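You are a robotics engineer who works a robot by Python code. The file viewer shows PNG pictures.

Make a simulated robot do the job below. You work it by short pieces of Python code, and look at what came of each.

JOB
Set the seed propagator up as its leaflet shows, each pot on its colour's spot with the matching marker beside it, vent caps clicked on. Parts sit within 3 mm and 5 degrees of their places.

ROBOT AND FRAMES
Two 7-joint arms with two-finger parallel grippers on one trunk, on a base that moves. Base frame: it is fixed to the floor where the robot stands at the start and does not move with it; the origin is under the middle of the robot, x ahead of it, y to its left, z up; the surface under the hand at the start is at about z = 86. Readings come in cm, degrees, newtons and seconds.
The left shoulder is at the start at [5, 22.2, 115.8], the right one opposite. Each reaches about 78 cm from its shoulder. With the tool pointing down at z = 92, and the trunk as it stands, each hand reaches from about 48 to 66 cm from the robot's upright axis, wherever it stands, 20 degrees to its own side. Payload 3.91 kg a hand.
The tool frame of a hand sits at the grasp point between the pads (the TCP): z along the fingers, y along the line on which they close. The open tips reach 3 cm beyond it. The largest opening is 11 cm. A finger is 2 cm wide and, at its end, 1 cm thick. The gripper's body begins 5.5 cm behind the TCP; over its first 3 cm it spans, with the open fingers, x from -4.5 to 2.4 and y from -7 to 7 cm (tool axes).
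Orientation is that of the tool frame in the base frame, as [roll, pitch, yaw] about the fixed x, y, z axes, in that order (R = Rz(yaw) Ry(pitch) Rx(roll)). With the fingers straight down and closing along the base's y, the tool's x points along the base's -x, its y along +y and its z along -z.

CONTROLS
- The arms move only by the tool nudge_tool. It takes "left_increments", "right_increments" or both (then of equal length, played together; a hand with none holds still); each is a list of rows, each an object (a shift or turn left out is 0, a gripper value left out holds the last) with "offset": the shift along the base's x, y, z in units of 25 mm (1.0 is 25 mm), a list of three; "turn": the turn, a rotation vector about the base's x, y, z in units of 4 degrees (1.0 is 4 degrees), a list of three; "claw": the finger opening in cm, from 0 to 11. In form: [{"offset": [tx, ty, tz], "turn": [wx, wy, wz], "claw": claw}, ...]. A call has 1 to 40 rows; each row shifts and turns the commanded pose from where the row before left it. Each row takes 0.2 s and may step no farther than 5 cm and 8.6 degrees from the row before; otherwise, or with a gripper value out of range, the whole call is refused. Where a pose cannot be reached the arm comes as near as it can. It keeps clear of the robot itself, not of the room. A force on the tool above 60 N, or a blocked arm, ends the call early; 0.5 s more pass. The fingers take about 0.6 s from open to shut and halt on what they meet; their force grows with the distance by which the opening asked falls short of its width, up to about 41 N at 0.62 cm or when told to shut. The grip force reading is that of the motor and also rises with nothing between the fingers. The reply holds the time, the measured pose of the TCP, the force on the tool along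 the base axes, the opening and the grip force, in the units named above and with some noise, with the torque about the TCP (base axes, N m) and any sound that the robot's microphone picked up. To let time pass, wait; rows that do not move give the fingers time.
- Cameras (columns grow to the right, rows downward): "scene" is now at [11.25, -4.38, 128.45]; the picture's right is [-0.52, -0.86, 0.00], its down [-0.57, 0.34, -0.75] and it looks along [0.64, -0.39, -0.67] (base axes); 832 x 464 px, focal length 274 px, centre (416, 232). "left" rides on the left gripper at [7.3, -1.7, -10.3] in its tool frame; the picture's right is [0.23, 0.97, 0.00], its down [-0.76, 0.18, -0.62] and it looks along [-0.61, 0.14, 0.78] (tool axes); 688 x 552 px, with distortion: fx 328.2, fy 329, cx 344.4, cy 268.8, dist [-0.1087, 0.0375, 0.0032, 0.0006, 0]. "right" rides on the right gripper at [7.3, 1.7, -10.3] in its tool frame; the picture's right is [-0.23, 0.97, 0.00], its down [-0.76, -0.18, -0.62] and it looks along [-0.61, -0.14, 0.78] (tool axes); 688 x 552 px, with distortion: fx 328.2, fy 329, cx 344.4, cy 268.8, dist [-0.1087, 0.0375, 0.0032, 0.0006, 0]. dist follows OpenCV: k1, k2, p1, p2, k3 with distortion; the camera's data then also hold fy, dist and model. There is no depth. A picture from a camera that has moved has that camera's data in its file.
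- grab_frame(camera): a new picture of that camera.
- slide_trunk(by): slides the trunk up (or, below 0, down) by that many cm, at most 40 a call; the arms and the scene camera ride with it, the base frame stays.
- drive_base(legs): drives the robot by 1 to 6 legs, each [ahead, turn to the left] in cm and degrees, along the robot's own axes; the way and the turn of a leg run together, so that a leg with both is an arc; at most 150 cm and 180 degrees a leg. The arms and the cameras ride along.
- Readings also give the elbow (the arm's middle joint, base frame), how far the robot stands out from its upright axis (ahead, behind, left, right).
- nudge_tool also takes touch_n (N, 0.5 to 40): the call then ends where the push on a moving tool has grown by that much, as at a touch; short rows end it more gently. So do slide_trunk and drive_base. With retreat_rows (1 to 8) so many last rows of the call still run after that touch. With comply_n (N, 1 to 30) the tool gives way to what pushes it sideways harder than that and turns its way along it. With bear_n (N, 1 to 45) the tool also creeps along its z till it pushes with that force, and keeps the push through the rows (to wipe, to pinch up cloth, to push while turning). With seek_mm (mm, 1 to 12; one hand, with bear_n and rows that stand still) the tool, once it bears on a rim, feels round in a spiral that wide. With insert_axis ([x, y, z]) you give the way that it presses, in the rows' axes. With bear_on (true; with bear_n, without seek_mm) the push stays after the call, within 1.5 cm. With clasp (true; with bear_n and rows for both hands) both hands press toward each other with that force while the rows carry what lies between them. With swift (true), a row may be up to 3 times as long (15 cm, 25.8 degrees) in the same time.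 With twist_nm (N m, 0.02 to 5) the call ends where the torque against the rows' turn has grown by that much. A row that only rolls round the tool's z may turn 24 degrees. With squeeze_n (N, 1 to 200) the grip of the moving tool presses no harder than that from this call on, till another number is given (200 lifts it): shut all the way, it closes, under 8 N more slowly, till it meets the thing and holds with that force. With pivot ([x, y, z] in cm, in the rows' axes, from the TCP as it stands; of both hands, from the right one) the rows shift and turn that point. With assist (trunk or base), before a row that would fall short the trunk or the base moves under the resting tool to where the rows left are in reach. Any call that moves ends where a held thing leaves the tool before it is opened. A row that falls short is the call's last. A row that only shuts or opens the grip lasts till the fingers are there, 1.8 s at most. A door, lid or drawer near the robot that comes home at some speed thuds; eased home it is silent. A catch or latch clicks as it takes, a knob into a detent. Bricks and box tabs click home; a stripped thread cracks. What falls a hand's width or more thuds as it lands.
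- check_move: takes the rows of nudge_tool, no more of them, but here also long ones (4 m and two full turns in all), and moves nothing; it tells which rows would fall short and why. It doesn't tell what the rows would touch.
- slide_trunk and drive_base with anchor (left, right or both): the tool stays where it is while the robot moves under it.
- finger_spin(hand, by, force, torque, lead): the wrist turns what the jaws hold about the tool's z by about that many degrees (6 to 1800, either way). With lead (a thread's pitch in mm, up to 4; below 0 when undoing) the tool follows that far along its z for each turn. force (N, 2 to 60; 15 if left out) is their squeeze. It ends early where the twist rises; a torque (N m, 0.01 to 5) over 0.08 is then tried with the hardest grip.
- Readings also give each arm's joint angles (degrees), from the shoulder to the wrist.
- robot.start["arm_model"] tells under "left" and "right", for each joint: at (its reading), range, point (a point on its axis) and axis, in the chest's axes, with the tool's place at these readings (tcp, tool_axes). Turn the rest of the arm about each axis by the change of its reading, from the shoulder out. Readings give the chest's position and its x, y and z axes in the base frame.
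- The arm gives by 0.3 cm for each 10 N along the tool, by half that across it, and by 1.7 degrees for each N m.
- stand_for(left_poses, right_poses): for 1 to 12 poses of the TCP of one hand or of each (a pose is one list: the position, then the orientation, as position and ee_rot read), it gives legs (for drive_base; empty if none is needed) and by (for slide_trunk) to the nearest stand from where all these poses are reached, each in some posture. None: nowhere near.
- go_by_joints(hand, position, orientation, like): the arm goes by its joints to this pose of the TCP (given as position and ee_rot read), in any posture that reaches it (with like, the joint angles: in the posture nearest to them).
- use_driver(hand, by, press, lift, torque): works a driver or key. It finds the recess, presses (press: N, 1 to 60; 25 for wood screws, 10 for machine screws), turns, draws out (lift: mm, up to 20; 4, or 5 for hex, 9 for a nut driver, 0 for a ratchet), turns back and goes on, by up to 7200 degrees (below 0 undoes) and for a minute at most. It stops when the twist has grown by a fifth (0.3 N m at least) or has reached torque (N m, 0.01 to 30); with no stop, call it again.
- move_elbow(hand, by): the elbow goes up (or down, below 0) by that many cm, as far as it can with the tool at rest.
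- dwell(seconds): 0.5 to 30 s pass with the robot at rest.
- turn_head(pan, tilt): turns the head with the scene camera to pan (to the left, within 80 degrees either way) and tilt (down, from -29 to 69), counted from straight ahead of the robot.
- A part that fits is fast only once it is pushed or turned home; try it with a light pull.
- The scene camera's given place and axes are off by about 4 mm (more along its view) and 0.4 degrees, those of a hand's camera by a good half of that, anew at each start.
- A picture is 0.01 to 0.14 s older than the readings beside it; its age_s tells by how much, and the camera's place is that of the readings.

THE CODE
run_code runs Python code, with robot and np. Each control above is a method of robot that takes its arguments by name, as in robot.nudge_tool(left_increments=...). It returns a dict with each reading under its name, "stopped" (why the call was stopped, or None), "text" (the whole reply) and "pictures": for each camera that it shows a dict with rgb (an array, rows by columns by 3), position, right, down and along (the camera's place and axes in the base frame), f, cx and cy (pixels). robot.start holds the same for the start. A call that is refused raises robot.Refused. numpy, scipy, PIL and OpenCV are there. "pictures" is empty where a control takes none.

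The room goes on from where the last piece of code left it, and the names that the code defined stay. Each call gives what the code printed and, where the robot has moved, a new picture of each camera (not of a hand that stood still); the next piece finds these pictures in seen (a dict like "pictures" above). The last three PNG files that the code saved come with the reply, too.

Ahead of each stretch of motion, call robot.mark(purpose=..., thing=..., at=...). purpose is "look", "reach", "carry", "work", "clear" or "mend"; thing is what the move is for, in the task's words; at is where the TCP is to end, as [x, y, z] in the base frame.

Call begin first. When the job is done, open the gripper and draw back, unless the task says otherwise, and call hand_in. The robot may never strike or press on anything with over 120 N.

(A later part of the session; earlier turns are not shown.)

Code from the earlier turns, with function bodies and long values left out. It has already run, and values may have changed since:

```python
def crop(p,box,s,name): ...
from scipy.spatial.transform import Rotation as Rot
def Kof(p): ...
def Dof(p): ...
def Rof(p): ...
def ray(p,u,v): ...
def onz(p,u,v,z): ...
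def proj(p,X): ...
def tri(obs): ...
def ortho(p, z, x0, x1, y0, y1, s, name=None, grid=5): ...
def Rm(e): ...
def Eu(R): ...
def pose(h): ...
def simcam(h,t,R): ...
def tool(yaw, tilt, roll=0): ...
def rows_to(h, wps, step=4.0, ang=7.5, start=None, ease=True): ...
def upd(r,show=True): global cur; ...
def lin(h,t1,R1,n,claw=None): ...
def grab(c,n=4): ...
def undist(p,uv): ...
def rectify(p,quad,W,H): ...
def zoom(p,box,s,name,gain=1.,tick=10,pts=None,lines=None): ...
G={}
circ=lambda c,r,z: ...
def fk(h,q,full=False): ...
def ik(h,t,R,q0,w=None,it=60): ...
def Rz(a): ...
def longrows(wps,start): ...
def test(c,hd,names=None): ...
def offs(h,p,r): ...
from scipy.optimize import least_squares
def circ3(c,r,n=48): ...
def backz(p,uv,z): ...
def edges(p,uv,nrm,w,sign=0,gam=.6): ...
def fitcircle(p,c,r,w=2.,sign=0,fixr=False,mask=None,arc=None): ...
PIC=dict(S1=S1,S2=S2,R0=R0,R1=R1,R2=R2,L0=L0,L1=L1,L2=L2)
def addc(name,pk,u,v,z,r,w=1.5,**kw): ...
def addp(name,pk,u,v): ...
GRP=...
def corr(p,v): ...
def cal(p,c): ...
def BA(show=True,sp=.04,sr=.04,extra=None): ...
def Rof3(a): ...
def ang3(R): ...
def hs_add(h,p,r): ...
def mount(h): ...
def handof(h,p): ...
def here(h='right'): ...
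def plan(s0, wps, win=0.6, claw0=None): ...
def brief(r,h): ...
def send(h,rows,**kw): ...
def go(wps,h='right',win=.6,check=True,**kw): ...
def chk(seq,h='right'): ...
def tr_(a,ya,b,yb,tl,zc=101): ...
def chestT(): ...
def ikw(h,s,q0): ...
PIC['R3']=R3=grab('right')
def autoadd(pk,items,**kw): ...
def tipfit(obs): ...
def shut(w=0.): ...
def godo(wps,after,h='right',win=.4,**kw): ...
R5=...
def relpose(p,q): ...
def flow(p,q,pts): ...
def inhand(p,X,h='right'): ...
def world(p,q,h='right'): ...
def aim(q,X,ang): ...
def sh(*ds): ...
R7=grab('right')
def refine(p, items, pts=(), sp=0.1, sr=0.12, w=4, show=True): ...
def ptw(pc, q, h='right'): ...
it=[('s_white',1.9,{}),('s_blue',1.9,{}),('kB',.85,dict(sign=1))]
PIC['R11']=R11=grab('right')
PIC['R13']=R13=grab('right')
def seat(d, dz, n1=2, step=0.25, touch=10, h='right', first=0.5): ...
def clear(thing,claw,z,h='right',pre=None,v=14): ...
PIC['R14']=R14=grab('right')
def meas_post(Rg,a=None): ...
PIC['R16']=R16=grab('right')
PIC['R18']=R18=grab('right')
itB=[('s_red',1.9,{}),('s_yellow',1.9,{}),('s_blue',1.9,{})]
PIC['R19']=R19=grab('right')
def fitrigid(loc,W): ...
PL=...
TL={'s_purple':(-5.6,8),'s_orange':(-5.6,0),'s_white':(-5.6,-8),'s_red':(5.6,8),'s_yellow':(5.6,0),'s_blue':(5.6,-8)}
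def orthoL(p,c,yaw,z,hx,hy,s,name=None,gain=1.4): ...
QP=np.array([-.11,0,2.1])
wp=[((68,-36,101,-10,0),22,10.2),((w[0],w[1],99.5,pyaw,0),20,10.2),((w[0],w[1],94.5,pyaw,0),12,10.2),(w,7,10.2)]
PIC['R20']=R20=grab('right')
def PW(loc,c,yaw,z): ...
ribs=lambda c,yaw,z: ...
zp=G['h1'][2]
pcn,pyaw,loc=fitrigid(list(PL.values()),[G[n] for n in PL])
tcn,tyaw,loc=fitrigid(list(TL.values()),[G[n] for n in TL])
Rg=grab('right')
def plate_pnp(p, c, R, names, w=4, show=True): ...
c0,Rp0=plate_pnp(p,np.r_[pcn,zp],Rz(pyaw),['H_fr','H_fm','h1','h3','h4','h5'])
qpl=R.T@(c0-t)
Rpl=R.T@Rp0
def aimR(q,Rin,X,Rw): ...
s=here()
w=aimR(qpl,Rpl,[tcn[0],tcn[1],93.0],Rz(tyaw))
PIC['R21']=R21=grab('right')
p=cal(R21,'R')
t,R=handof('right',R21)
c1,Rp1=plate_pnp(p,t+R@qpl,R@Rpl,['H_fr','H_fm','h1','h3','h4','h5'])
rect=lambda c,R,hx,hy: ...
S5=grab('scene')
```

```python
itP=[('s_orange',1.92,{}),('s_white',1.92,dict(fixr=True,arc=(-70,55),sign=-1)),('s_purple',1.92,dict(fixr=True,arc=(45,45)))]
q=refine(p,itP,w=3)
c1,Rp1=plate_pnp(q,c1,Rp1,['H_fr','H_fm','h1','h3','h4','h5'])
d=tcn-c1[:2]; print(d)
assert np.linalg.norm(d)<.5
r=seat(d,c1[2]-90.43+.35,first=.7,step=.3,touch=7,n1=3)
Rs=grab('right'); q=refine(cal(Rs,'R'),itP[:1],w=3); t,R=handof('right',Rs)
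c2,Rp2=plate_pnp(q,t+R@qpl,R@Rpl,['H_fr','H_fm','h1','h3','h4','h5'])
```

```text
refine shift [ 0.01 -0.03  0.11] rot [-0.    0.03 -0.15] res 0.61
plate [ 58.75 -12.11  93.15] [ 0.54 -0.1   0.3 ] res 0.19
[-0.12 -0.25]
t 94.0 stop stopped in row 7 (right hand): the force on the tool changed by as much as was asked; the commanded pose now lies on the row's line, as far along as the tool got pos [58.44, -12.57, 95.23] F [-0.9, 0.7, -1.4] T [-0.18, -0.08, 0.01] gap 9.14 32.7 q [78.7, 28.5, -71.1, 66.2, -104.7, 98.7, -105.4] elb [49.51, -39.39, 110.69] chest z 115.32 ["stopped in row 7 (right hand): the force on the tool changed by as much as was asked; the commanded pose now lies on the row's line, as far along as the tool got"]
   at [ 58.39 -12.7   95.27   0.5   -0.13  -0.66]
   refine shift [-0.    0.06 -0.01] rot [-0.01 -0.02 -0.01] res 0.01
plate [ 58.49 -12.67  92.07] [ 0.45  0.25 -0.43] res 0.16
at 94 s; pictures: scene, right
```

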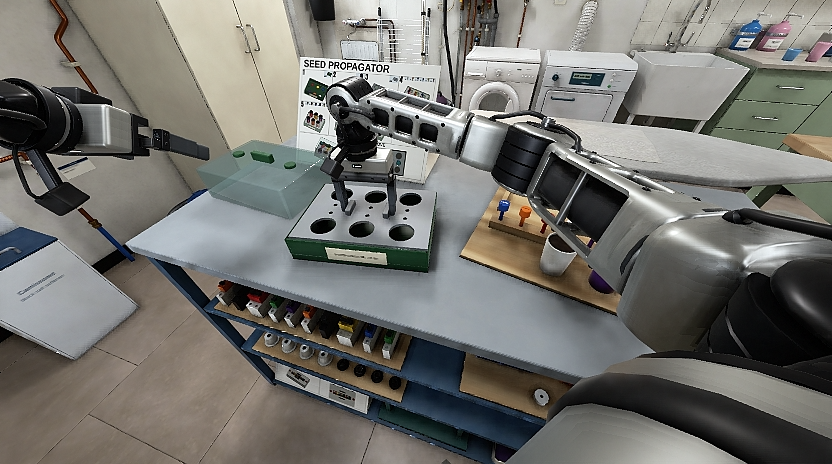

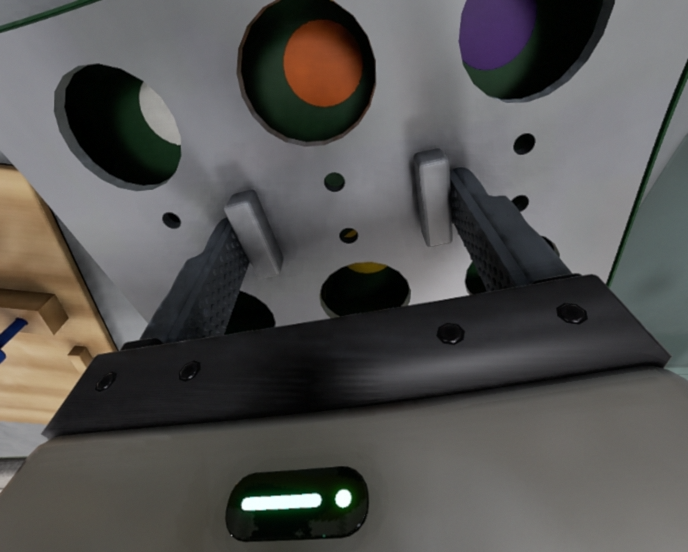

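```python
def fitedge(p,c,R,axis,val,rng,w=4,sign=0,n=30):
    # straight edge at local coordinate [axis]=val in the plane (c,R); returns its offset along the edge
    T=np.linspace(*rng,n); Lc=np.zeros((n,3)); Lc[:,axis]=val; Lc[:,1-axis]=T; e=np.zeros(3); e[axis]=np.sign(val)*.1
    uv=proj(p,c+Lc@R.T); t=np.gradient(uv,axis=0); nr=np.c_[t[:,1],-t[:,0]]; nr/=np.linalg.norm(nr,axis=1)[:,None]
    dv=((proj(p,c+(Lc+e)@R.T)-uv)*nr).sum(1); nr*=np.sign(dv)[:,None]; dv=abs(dv)
    E,g=edges(p,uv,nr,w,sign); ok=g>.3*np.percentile(g,70)
    o=val+np.sign(val)*.1*((E-uv)*nr).sum(1)/dv
    k=np.polyfit(T[ok],o[ok],1); return round(float(np.median(o[ok])),3),round(float(np.degrees(k[0])),2),int(ok.sum())
q=refine(cal(Rs,'R'),itP,w=4); c2,Rp2=plate_pnp(q,c2,Rp2,['H_fr','H_fm','h1','h3','h4','h5'])
print('plate L',fitedge(q,c2,Rp2,1,13.5,(-1,5),sign=-1),'plate F',fitedge(q,c2,Rp2,0,-9.5,(-8,-5),sign=-1))
p20=cal(R20,'R'); c0b,Rp0b=plate_pnp(p20,np.r_[pcn,zp],Rz(pyaw),['H_fr','H_fm','h1','h3','h4','h5'])
print('plate R (on board)',fitedge(p20,c0b,Rp0b,1,-13.5,(-5,-1)),'F',fitedge(p20,c0b,Rp0b,0,-9.5,(-8,-5)))
Tc=np.r_[tcn,91.38];TR=Rz(tyaw)
q19=refine(cal(R19,'R'),itB); q11=refine(cal(R11,'R'),it); q14=refine(cal(R14,'R'),[('s_white',1.9,{}),('s_purple',1.9,{}),('s_orange',1.9,{})]);q16=refine(cal(R16,'R'),[('s_red',1.9,{}),('s_yellow',1.9,{})])
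for nm,qq,ax,sg,rg in [('right R11',q11,1,-1,(-9,-3)),('right R19',q19,1,-1,(0,9)),('back R19',q19,0,1,(2,12)),('back R11',q11,0,1,(-12,-4)),('front R11',q11,0,-1,(-12,-4)),('front R14',q14,0,-1,(7,12)),('left R14',q14,1,1,(-8,0)),('left R16',q16,1,1,(0,8))]:
    h_=(10,14)[ax]
    print(nm,'outer',fitedge(qq,Tc,TR,ax,sg*h_,rg,4,1),'inner',fitedge(qq,Tc,TR,ax,sg*(h_-.3),rg,3,1))
zoom(q,(560,30,688,300),5,'a.png',1.8,lines=[rect(Tc,TR,9.7,13.7),rect(Tc,TR,10,14)])
S5=grab('scene'); zoom(cal(S5,'S'),(270,150,460,290),7,'b.png',1.3,lines=[])
zoom(q19,(100,100,330,280),6,'c.png',1.8,lines=[rect(Tc,TR,9.7,13.7),rect(Tc,TR,10,14)])
```

```text
refine shift [0.02 0.05 0.03] rot [-0.02 -0.08 -0.1 ] res 0.53
plate [ 58.51 -12.66  92.1 ] [ 0.41  0.22 -0.33] res 0.15
plate L (13.56, 0.14, 30) plate F (-9.525, 0.04, 19)
plate [ 73.69 -55.78  88.45] [-20.11   0.14   0.08] res 0.11
plate R (on board) (-13.533, -0.16, 30) F (-9.521, 0.04, 19)
   refine shift [ 0.02  0.03 -0.1 ] rot [-0.    0.    0.01] res 0.05
   refine shift [-0.04 -0.01 -0.2 ] rot [-0.02 -0.    0.04] res 0.17
   refine shift [0.02 0.02 0.03] rot [ 0.02 -0.02  0.02] res 0.16
   refine shift [-0.01  0.04 -0.04] rot [-0.03  0.05 -0.02] res 0.06
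right R11 outer (-13.997, 0.09, 28) inner (-13.625, 0.01, 3)
right R19 outer (-13.974, 0.22, 30) inner (-13.594, 0.22, 7)
back R19 outer (9.975, 0.24, 30) inner (9.609, -1.77, 8)
code57:9: RankWarning: Polyfit may be poorly conditioned
  k=np.polyfit(T[ok],o[ok],1); return round(float(np.median(o[ok])),3),round(float(np.degrees(k[0])),2),int(ok.sum())
back R11 outer (9.99, 0.29, 30) inner (9.869, -35.96, 1)
front R11 outer (-9.985, -0.19, 30) inner (-9.609, -0.81, 25)
front R14 outer (-10.052, -0.06, 30) inner (-9.775, 0.67, 30)
left R14 outer (14.023, -0.21, 30) inner (13.644, 2.1, 14)
left R16 outer (14.029, 0.04, 30) inner (13.793, 0.0, 27)
at 94 s; pictures: a.png, b.png, c.png
```

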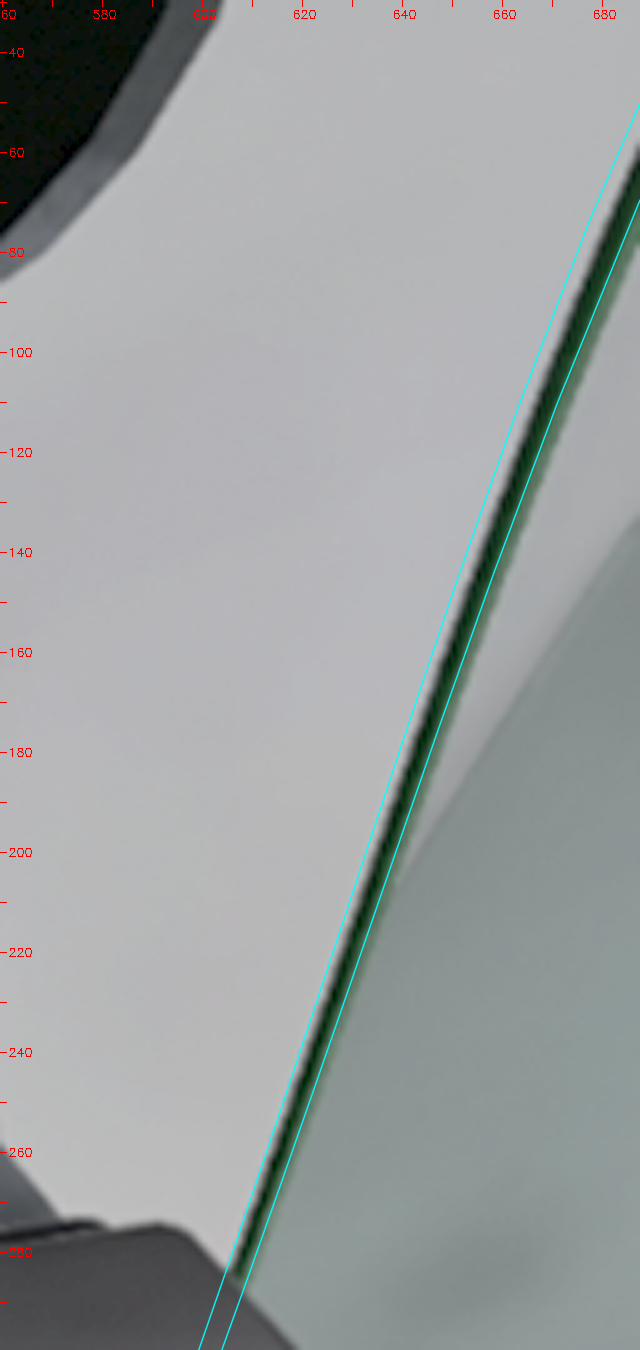

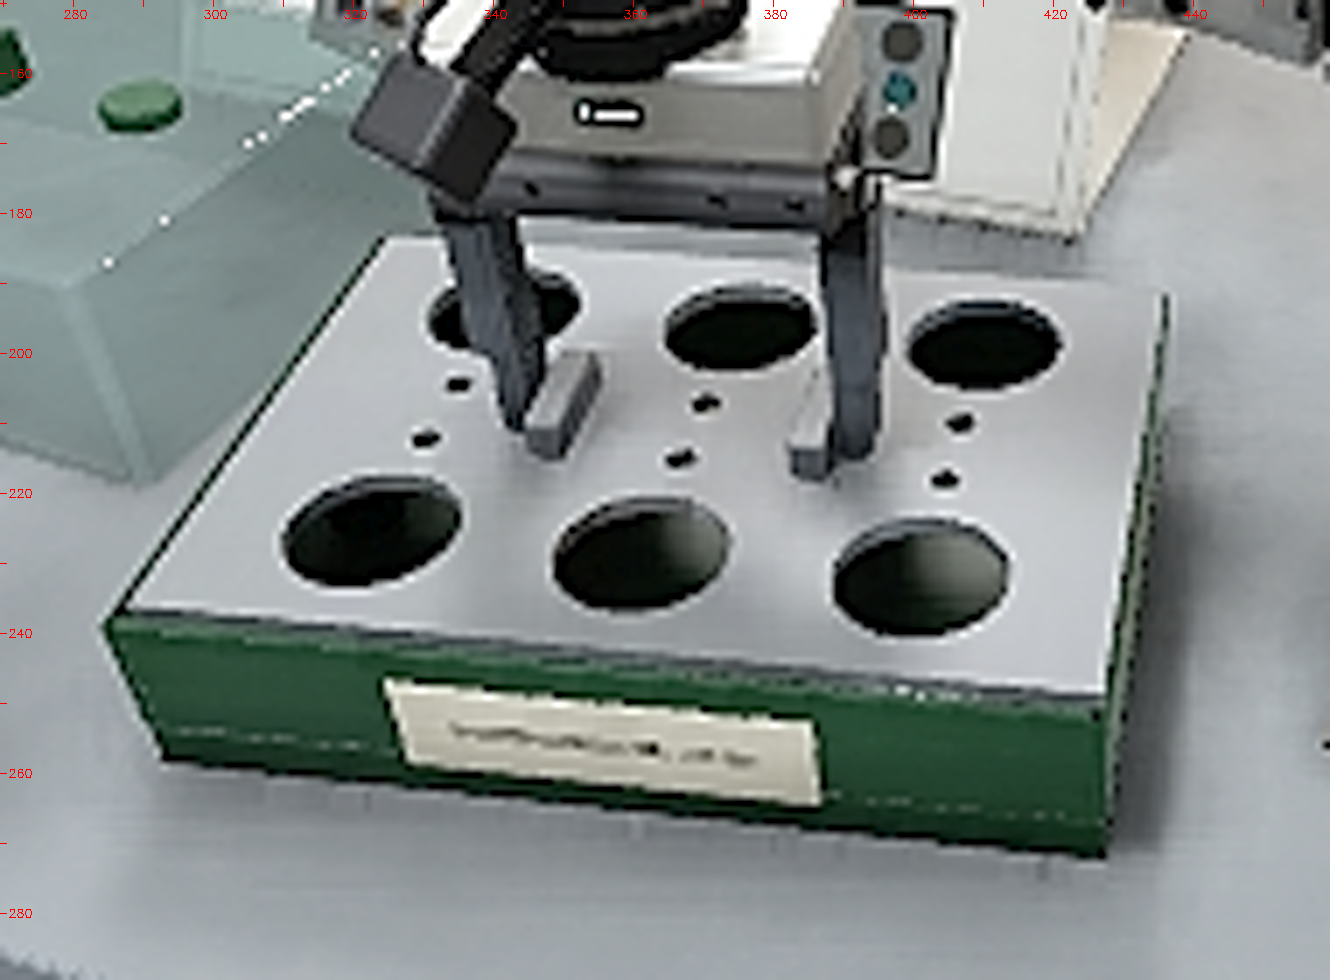

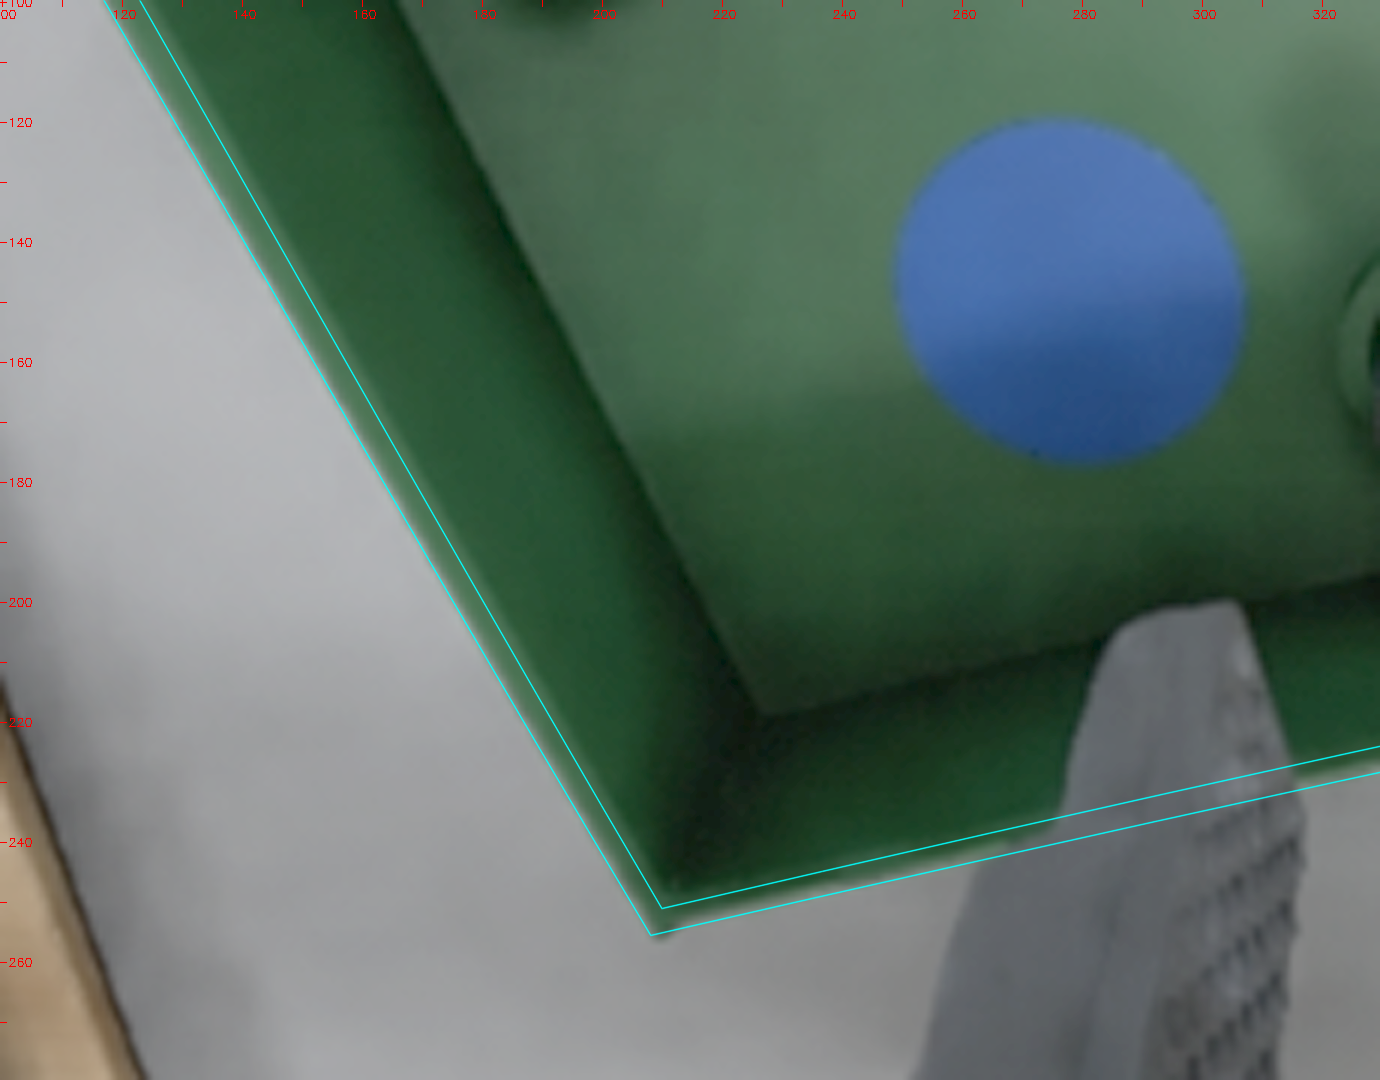

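```python
Tf=np.r_[tcn,87.40]
q18=refine(cal(R18,'R'),itB);q7=refine(cal(R7,'R'),it);q5=refine(cal(R5,'R'),it);q13=refine(cal(R13,'R'),[('s_white',1.9,{}),('s_purple',1.9,{}),('s_orange',1.9,dict(fixr=True,arc=(235,60)))])
for nm,qq,ax,sg,rg in [('right R19',q19,1,-1,(2,8)),('right R5',q5,1,-1,(-7,-3)),('right R5b',q5,1,-1,(3,7)),('back R19',q19,0,1,(2,10)),('back R18',q18,0,1,(1,9)),('back R5',q5,0,1,(-10,-4)),('front R5',q5,0,-1,(-10,-4)),('left R13',q13,1,1,(-8,-2)),('left R14',q14,1,1,(-8,0)),('back R16',q16,0,1,(4,12))]:
    h_=(9.65,13.65)[ax]
    print(nm,fitedge(qq,Tf,TR,ax,sg*h_,rg,5,-1))
zoom(q5,(430,60,600,290),6,'a.png',2.2,lines=[rect(Tf,TR,9.6,13.6),rect(Tc,TR,9.6,13.6)])
zoom(q13,(480,60,620,290),6,'b.png',2.2,lines=[rect(Tf,TR,9.6,13.6),rect(Tc,TR,9.6,13.6)])
```

```text
refine shift [-0.01 -0.07  0.05] rot [ 0.01  0.03 -0.01] res 0.04
   refine shift [0.1  0.07 0.02] rot [-0.01 -0.06  0.04] res 0.07
   refine shift [ 0.03 -0.12  0.08] rot [ 0.04  0.03 -0.04] res 0.06
   refine shift [-0.07  0.03  0.11] rot [0.   0.01 0.07] res 0.18
right R19 (-13.654, 0.26, 30)
right R5 (-13.657, 0.15, 30)
right R5b (-13.629, 1.89, 21)
back R19 (9.638, 0.03, 30)
back R18 (9.63, 0.08, 30)
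back R5 (9.633, 0.12, 30)
front R5 (-9.482, -1.07, 25)
left R13 (13.673, 0.08, 29)
left R14 (13.667, -0.5, 30)
back R16 (9.648, 0.23, 27)
code8:15: RuntimeWarning: invalid value encountered in cast
  cv2.polylines(im,[(T(proj(p,l))*16).astype(np.int32)],False,(0,255,255),1,cv2.LINE_AA,4)
at 94 s; pictures: a.png, b.png
```

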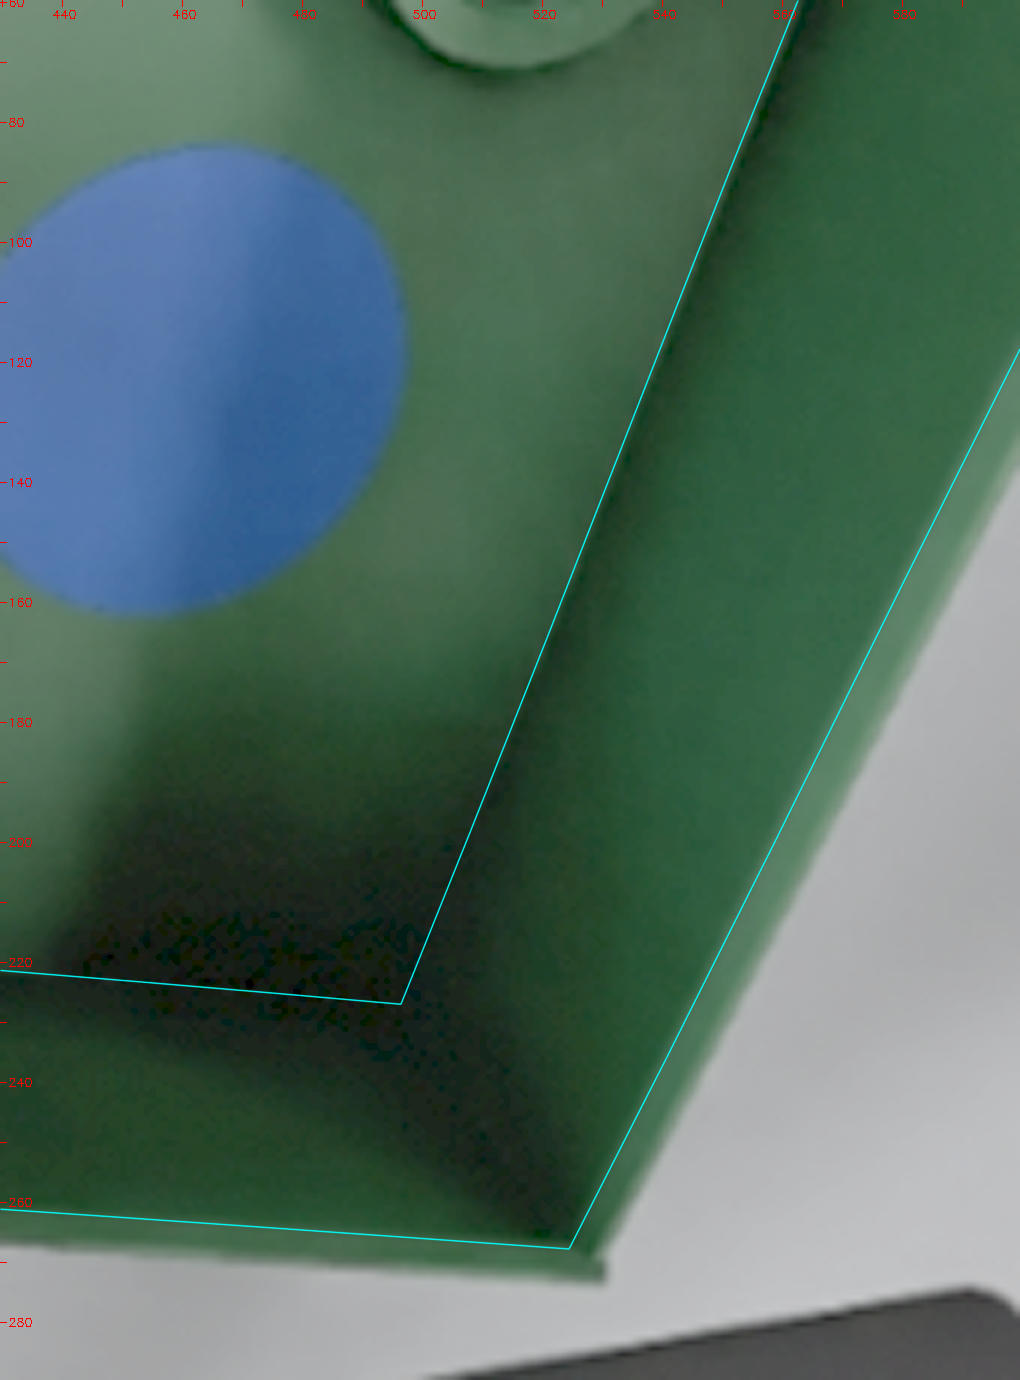

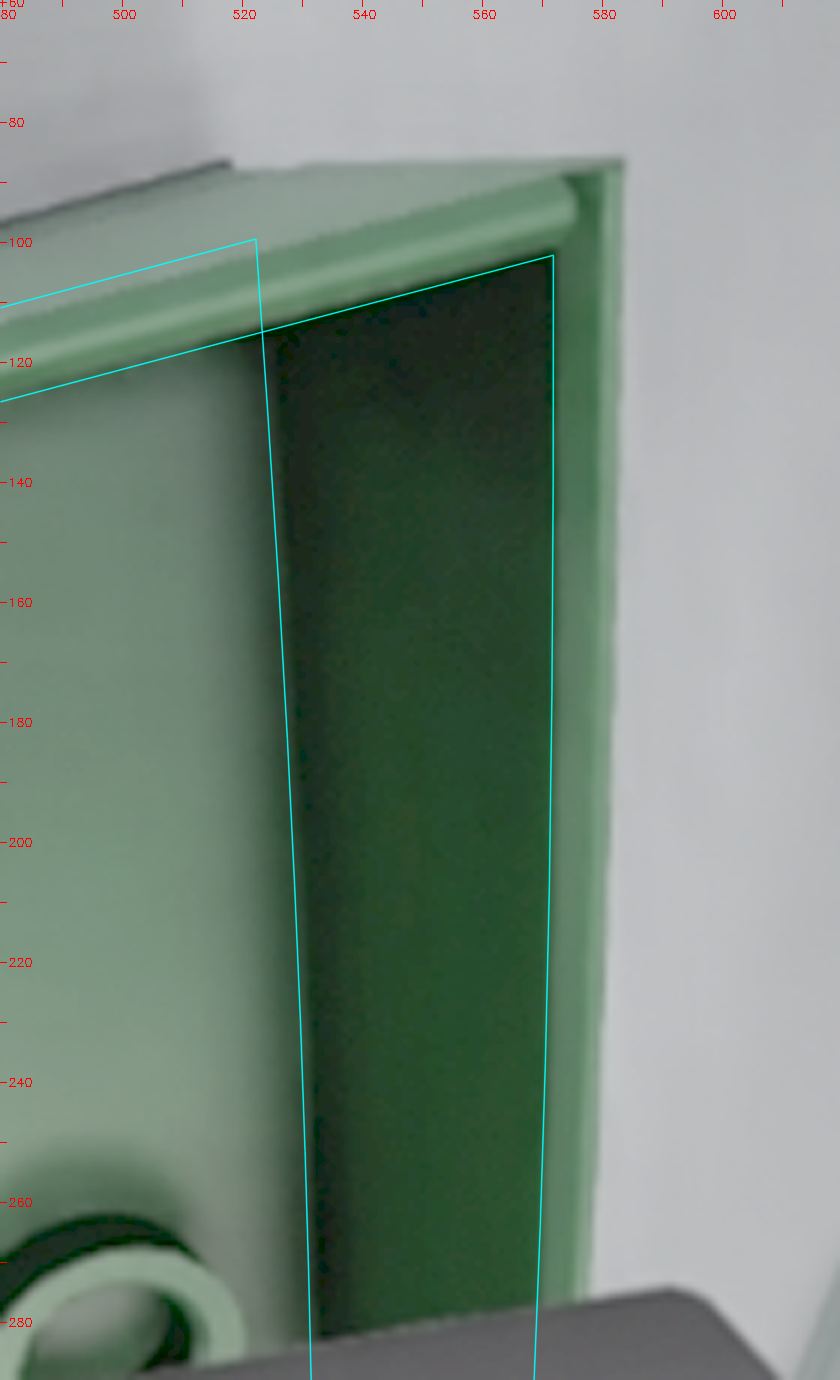

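```python
HN=['H_fr','H_fm','h1','h3','h4','h5']
def plate_now():
    Rs=grab('right'); t,R=handof('right',Rs); q=refine(cal(Rs,'R'),itP,w=4)
    c,Rp=plate_pnp(q,t+R@qpl,R@Rpl,HN); e=Rot.from_matrix(Rp).as_euler('ZYX',degrees=True)
    print('   off',c[:2]-tcn,'yaw',round(e[0]-tyaw,2)); return c,Rp,q
r=send('right',[dict(offset=[.06/2.5,.1/2.5,.12/2.5],turn=[0,0,.13/4])]*2)
c2,Rp2,q=plate_now()
```

```text
t 94.6 stop None pos [58.52, -12.32, 95.35] F [-0.8, 0.3, -2.1] T [-0.02, 0.0, 0.01] gap 9.14 32.8 q [78.9, 28.4, -71.1, 66.3, -104.9, 98.3, -105.8] elb [49.49, -39.55, 110.83] chest z 115.32 []
   at [ 58.49 -12.49  95.49   1.     0.2   -0.13]
   refine shift [ 0.01  0.06 -0.08] rot [-0.02 -0.06 -0.09] res 0.59
plate [ 58.61 -12.42  92.21] [ 0.89 -0.06  0.15] res 0.18
   off [-0.02 -0.06] yaw 0.18
at 95 s; pictures: scene
```

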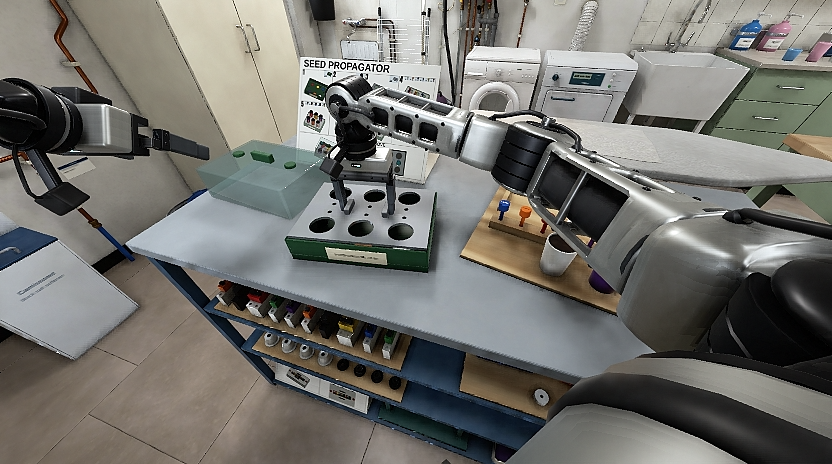

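```python
rows=[dict(offset=[.02/2.5,.08/2.5,-.1/2.5],turn=[0,0,-.08/4])]+sh(*[(0,0,-.2)]*10)
r=send('right',rows,touch_n=5)
c2,Rp2,q=plate_now()
```

```text
t 96.5 stop stopped in row 7 (right hand): the force on the tool changed by as much as was asked; the commanded pose now lies on the row's line, as far along as the tool got pos [58.6, -12.13, 94.65] F [0.3, -0.8, -2.8] T [-0.05, 0.05, -0.13] gap 9.14 32.1 q [78.1, 28.1, -71.4, 65.5, -105.2, 97.3, -106.0] elb [49.12, -39.28, 110.48] chest z 115.32 ["stopped in row 7 (right hand): the force on the tool changed by as much as was asked; the commanded pose now lies on the row's line, as far along as the tool got"]
   at [ 58.68 -12.28  94.53   0.82   0.14  -0.19]
   refine shift [-0.07 -0.    0.  ] rot [-0.05 -0.02 -0.13] res 0.75
plate [ 58.7  -12.28  91.33] [0.65 0.11 0.1 ] res 0.18
   off [0.07 0.08] yaw -0.06
at 97 s; pictures: scene, right
```

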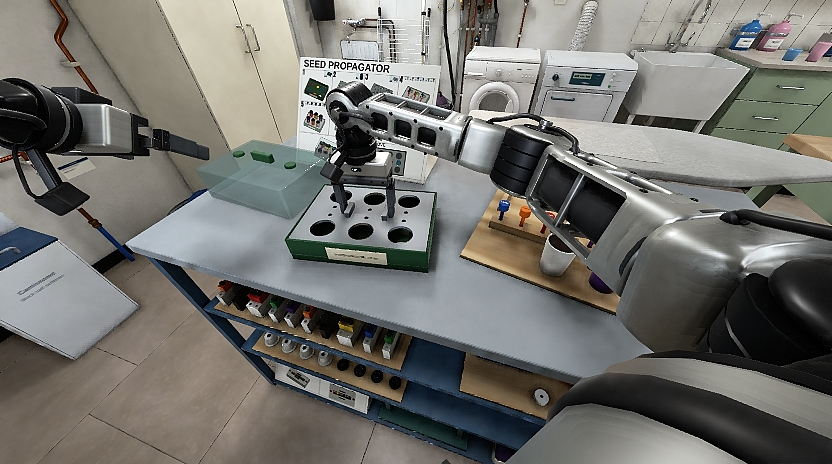

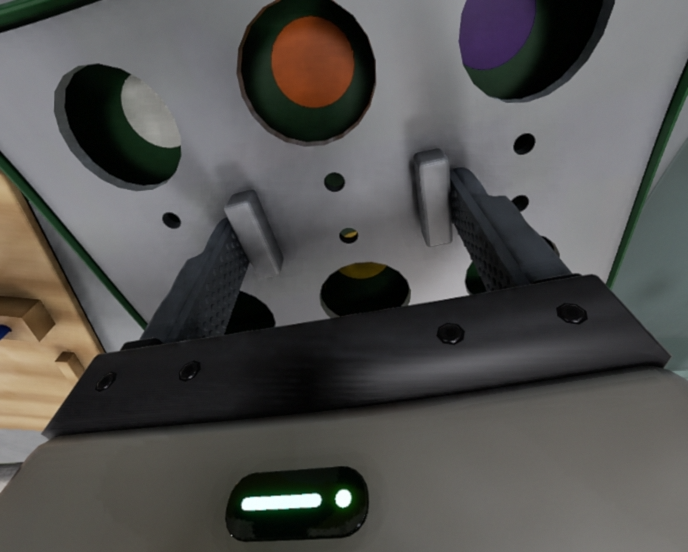

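```python
rows=[dict(offset=[-.03/2.5,-.04/2.5,-.15/2.5],turn=[0,0,-.1/4])]+sh(*[(0,0,-.2)]*6)
r=send('right',rows,touch_n=10)
c2,Rp2,q=plate_now()
```

```text
t 98.8 stop stopped in row 7 (right hand): the force on the tool changed by as much as was asked; the commanded pose now lies on the row's line, as far along as the tool got pos [58.62, -12.22, 93.79] F [0.6, -4.1, -0.8] T [-0.04, 0.19, -0.13] gap 9.14 32.7 q [77.6, 27.9, -71.7, 65.1, -105.3, 96.6, -106.2] elb [49.02, -39.31, 110.33] chest z 115.32 ["stopped in row 7 (right hand): the force on the tool changed by as much as was asked; the commanded pose now lies on the row's line, as far along as the tool got"]
   at [ 58.65 -12.26  93.75   0.78   0.04  -0.25]
   refine shift [-0.04 -0.    0.17] rot [-0.03 -0.01 -0.2 ] res 1.01
plate [ 58.71 -12.27  90.72] [0.54 0.12 0.08] res 0.23
   off [0.08 0.09] yaw -0.17
at 99 s; pictures: scene, right
```

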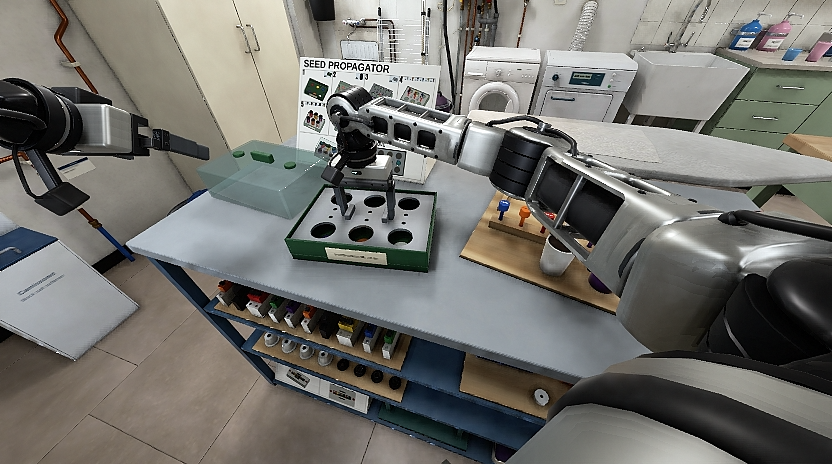

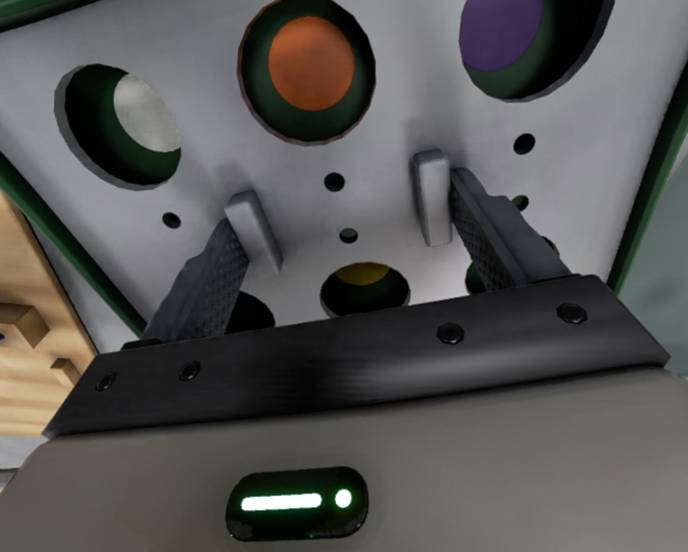

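```python
r=clear('grey plate',10.3,101,pre=(0,-.1,-.15))
PIC['R22']=R22=grab('right'); p=cal(R22,'R')
for n in ['H_fl','H_fm','H_fr']: pass
c3,Rp3=plate_pnp(p,np.r_[tcn,90.5],Rz(tyaw),['H_fr','H_fm','H_fl','H_bm','h1','h2','h3','h4','h5','h6'])
zoom(p,(0,0,688,350),2,'a.png',1.5,20,lines=[rect(c3,Rp3,9.5,13.5),rect(Tc,TR,10,14)]+[circ3(c3+Rp3@np.r_[v,0],2.5 if abs(v[0])>2 else .42) for v in PL.values()])
```

```text
t 100.7 stop None pos [58.32, -12.08, 100.85] F [0.2, 0.0, -0.4] T [0.0, 0.0, 0.03] gap 10.24 0.0 q [84.4, 27.5, -69.9, 65.1, -102.2, 103.7, -105.5] elb [49.3, -38.65, 113.45] chest z 115.32 []
   at [ 58.46 -12.2  100.8    0.78   0.05  -0.13]
plate [ 58.73 -12.37  90.63] [ 0.69 -0.14  0.1 ] res 2.79
at 101 s; pictures: scene, right, a.png
```

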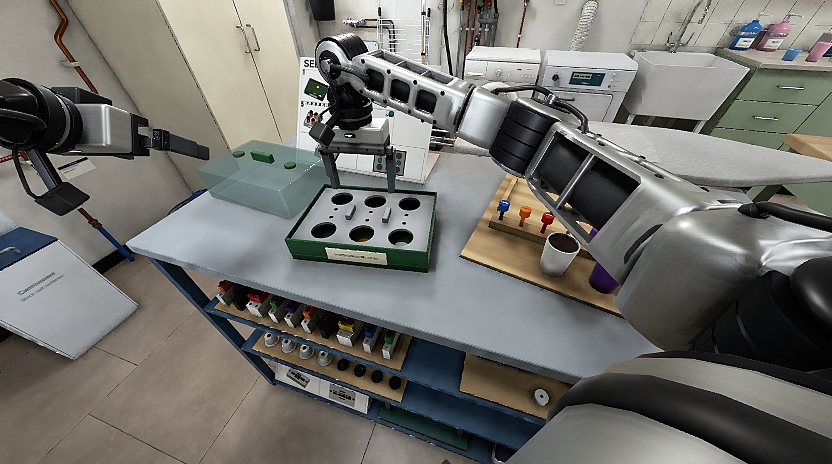

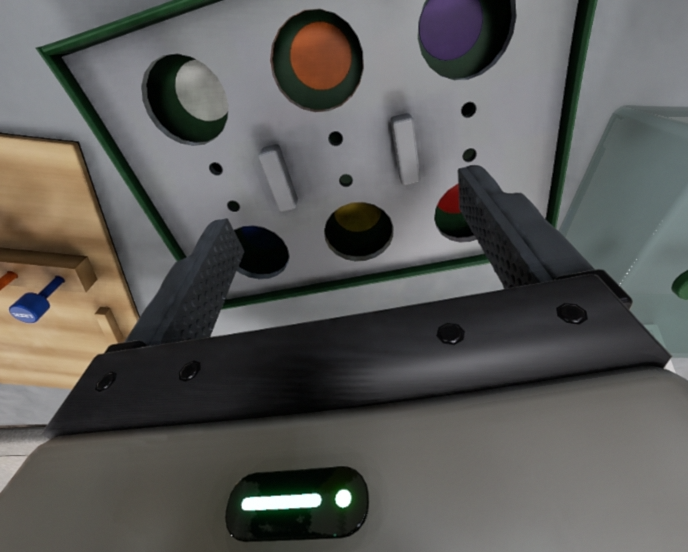

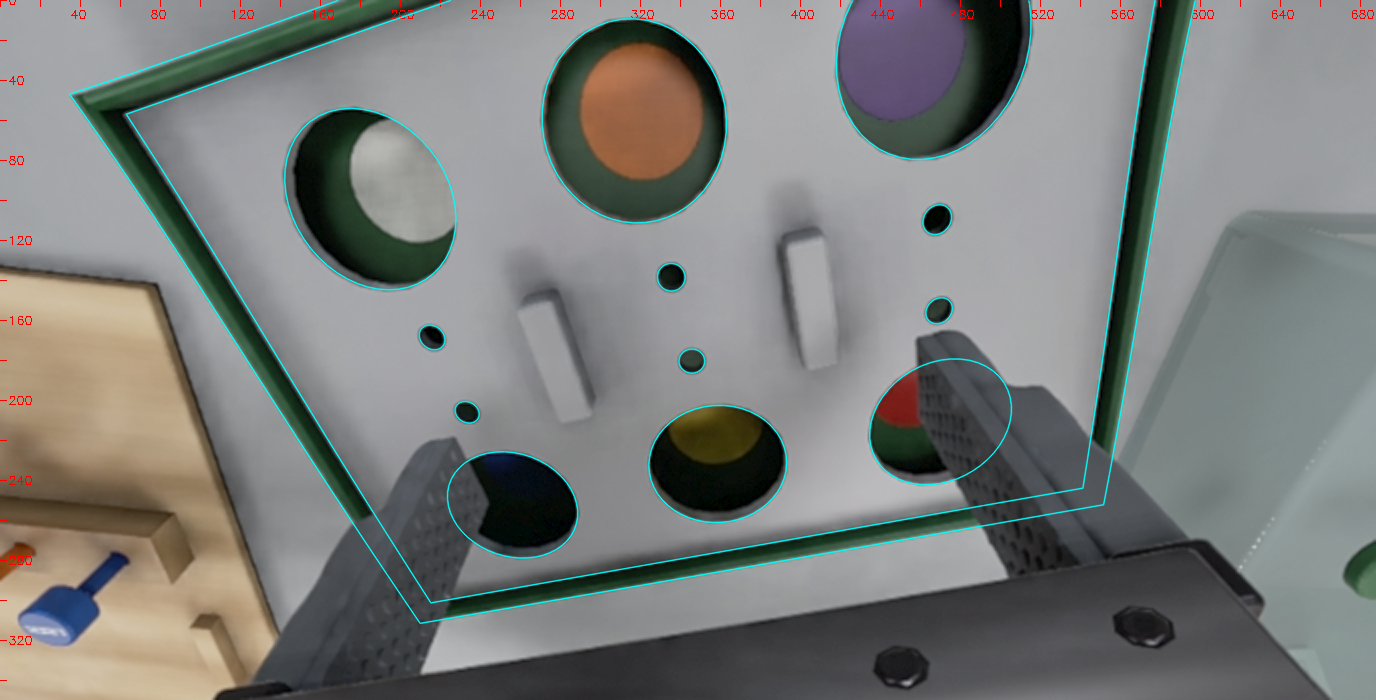

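```python
q22=refine(p,[('s_orange',1.92,{}),('s_white',1.92,dict(fixr=True,arc=(-40,70),sign=-1)),('s_purple',1.92,dict(fixr=True,arc=(20,60)))],w=3)
c3,Rp3=plate_pnp(q22,c3,Rp3,['H_fr','H_fm','H_fl','H_bm','h1','h2','h3','h4','h5','h6'],w=2)
for n in GRP['mk']: print(n,G[n])
autoadd('R22',[('m_blue',1.08)],w=3)
p3=cal(R3,'R'); ls=[]
for n in ('m_yellow','m_purple'):
    m=G[n]; ls+=[circ3(m,1.1),circ3(m-[0,0,1.5],1.1),circ3([m[0],m[1],88.8],.35)]
zoom(p3,(410,120,688,260),5,'a.png',1.5,lines=ls)
m=G['m_blue']; zoom(q22,(0,240,130,350),9,'b.png',1.6,lines=[circ3(m,1.1),circ3(m-[0,0,1.5],1.1),circ3([m[0],m[1],88.8],.35)])
```

```text
refine shift [-0.02 -0.01  0.1 ] rot [-0.02  0.07 -0.22] res 0.68
plate [ 58.7  -12.39  90.74] [0.51 0.23 0.11] res 0.22
m_blue [ 64.19 -41.04  93.21]
m_orange [ 62.59 -45.29  93.21]
m_red [ 61.09 -49.55  93.21]
m_white [ 59.53 -53.78  93.22]
m_purple [ 57.99 -58.    93.22]
m_yellow [ 56.43 -62.22  93.21]
m_blue R22 [-0.62  0.34] c [ 64.21 -41.13  93.21] r 0.983 0.12 55
at 101 s; pictures: a.png, b.png
```

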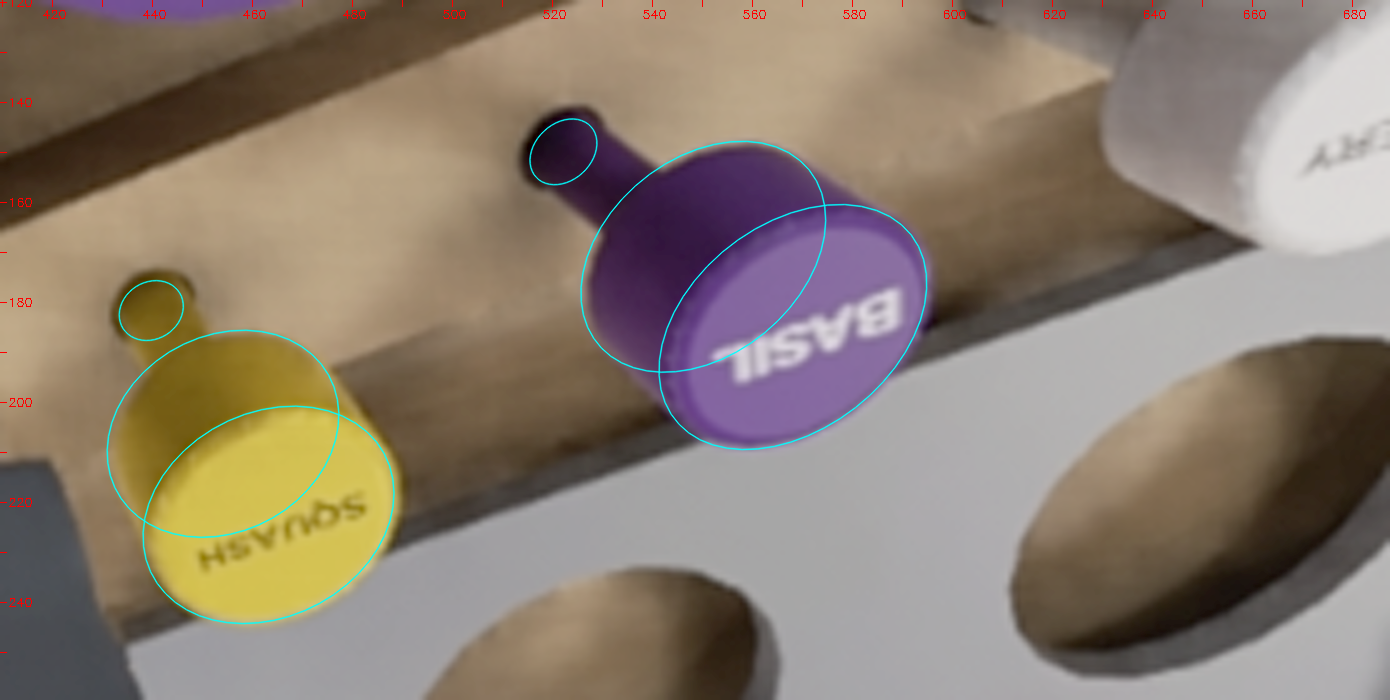

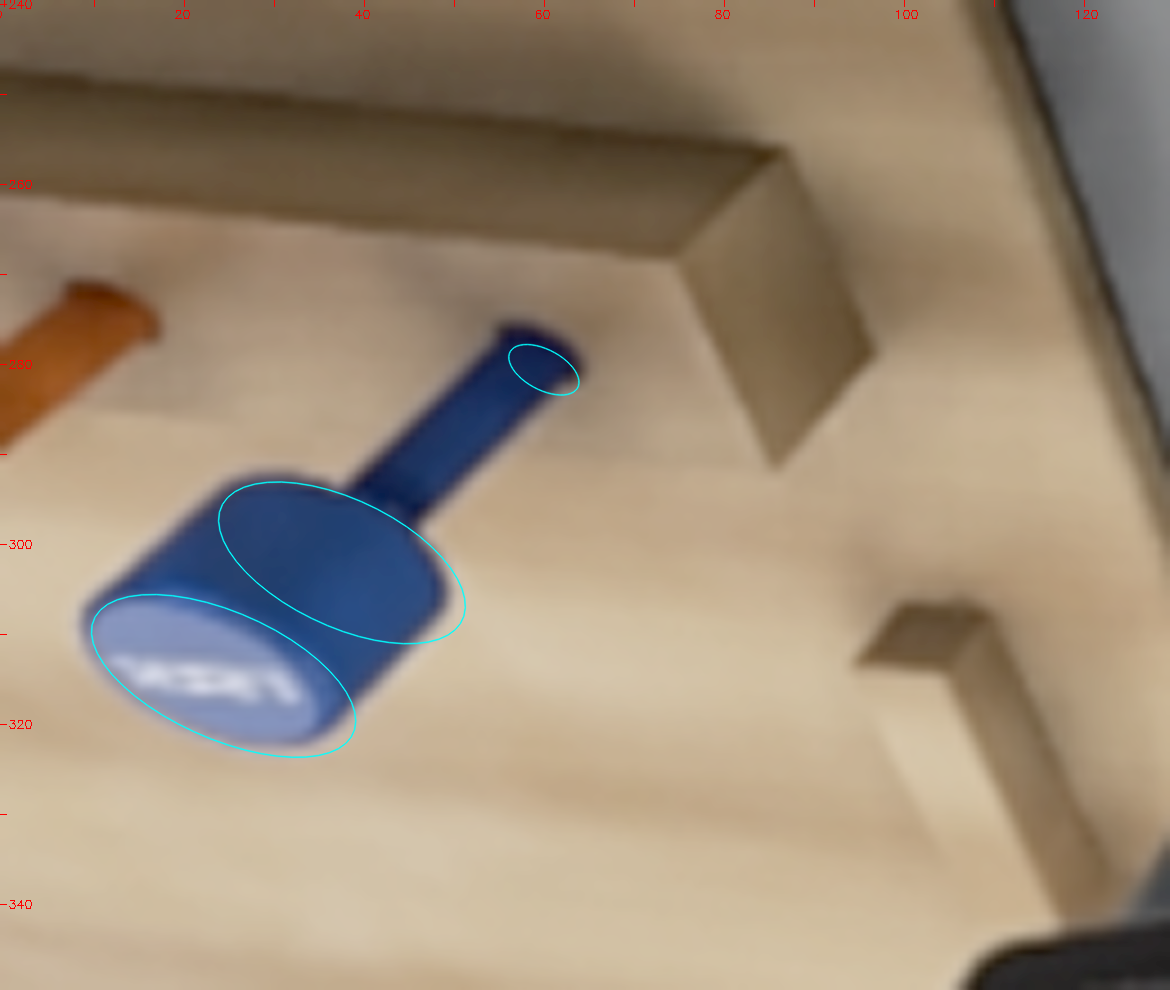

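```python
RY=-20.1; ZP=90.57
PC=np.array([58.70,-12.33,ZP]); PY=0.68
def hole(l): return PC+Rz(PY)@np.r_[l,0]
SP={'red':(1,1),'yellow':(1,0),'blue':(1,-1),'purple':(-1,1),'orange':(-1,0),'white':(-1,-1)}
def pick_marker(col,tl=0,via=None):
    m=G['m_'+col]; w=aim(QP,[m[0],m[1],92.3],(RY,tl))
    robot.mark(purpose='reach',thing=col+' marker',at=list(w[:3]))
    wp=(via or [])+[((w[0],w[1],100.5,RY,tl),22,3.2),((w[0],w[1],97.5,RY,tl),12,3.2),(w,7,3.2)]
    r=godo(wp,shut(),win=.5,squeeze_n=22)
    assert 1.8<r['right_finger_gap']<2.35
    Rg=grab('right'); p=cal(Rg,'R'); g=world(Rg,QP)
    ct,rr,m1,n1=fitcircle(p,[g[0],g[1],93.15],1.08,4,fixr=True,arc=(RY,45))
    cb,rr,m2,n2=fitcircle(p,[g[0],g[1],91.7],1.08,4,fixr=True,arc=(RY+180,45))
    print('head',ct,cb,round(m1,2),round(m2,2),n1,n2,'model',m)
    pm=(ct+cb)/2
    zoom(p,(290,130,400,270),7,'a.png',1.6,lines=[circ3([pm[0],pm[1],93.2],1.1),circ3([pm[0],pm[1],91.6],1.1),circ3([pm[0],pm[1],88.8],.42)])
    return Rg,pm
Rg,pm=pick_marker('blue')
```

```text
t 104.9 stop None pos [64.06, -41.52, 96.12] F [-6.1, -11.7, 32.6] T [-0.83, 0.35, -0.03] gap 2.06 19.8 q [71.9, 75.9, -68.9, 90.9, -95.0, 95.0, -105.5] elb [45.64, -62.93, 113.41] chest z 115.56 []
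   at [ 64.   -41.48  96.07 -20.34   0.43  -1.36]
head [ 63.98 -41.53  93.15] [ 64.04 -41.39  91.7 ] 0.12 0.19 15 14 model [ 64.19 -41.04  93.21]
at 105 s; pictures: scene, right, left, a.png
```

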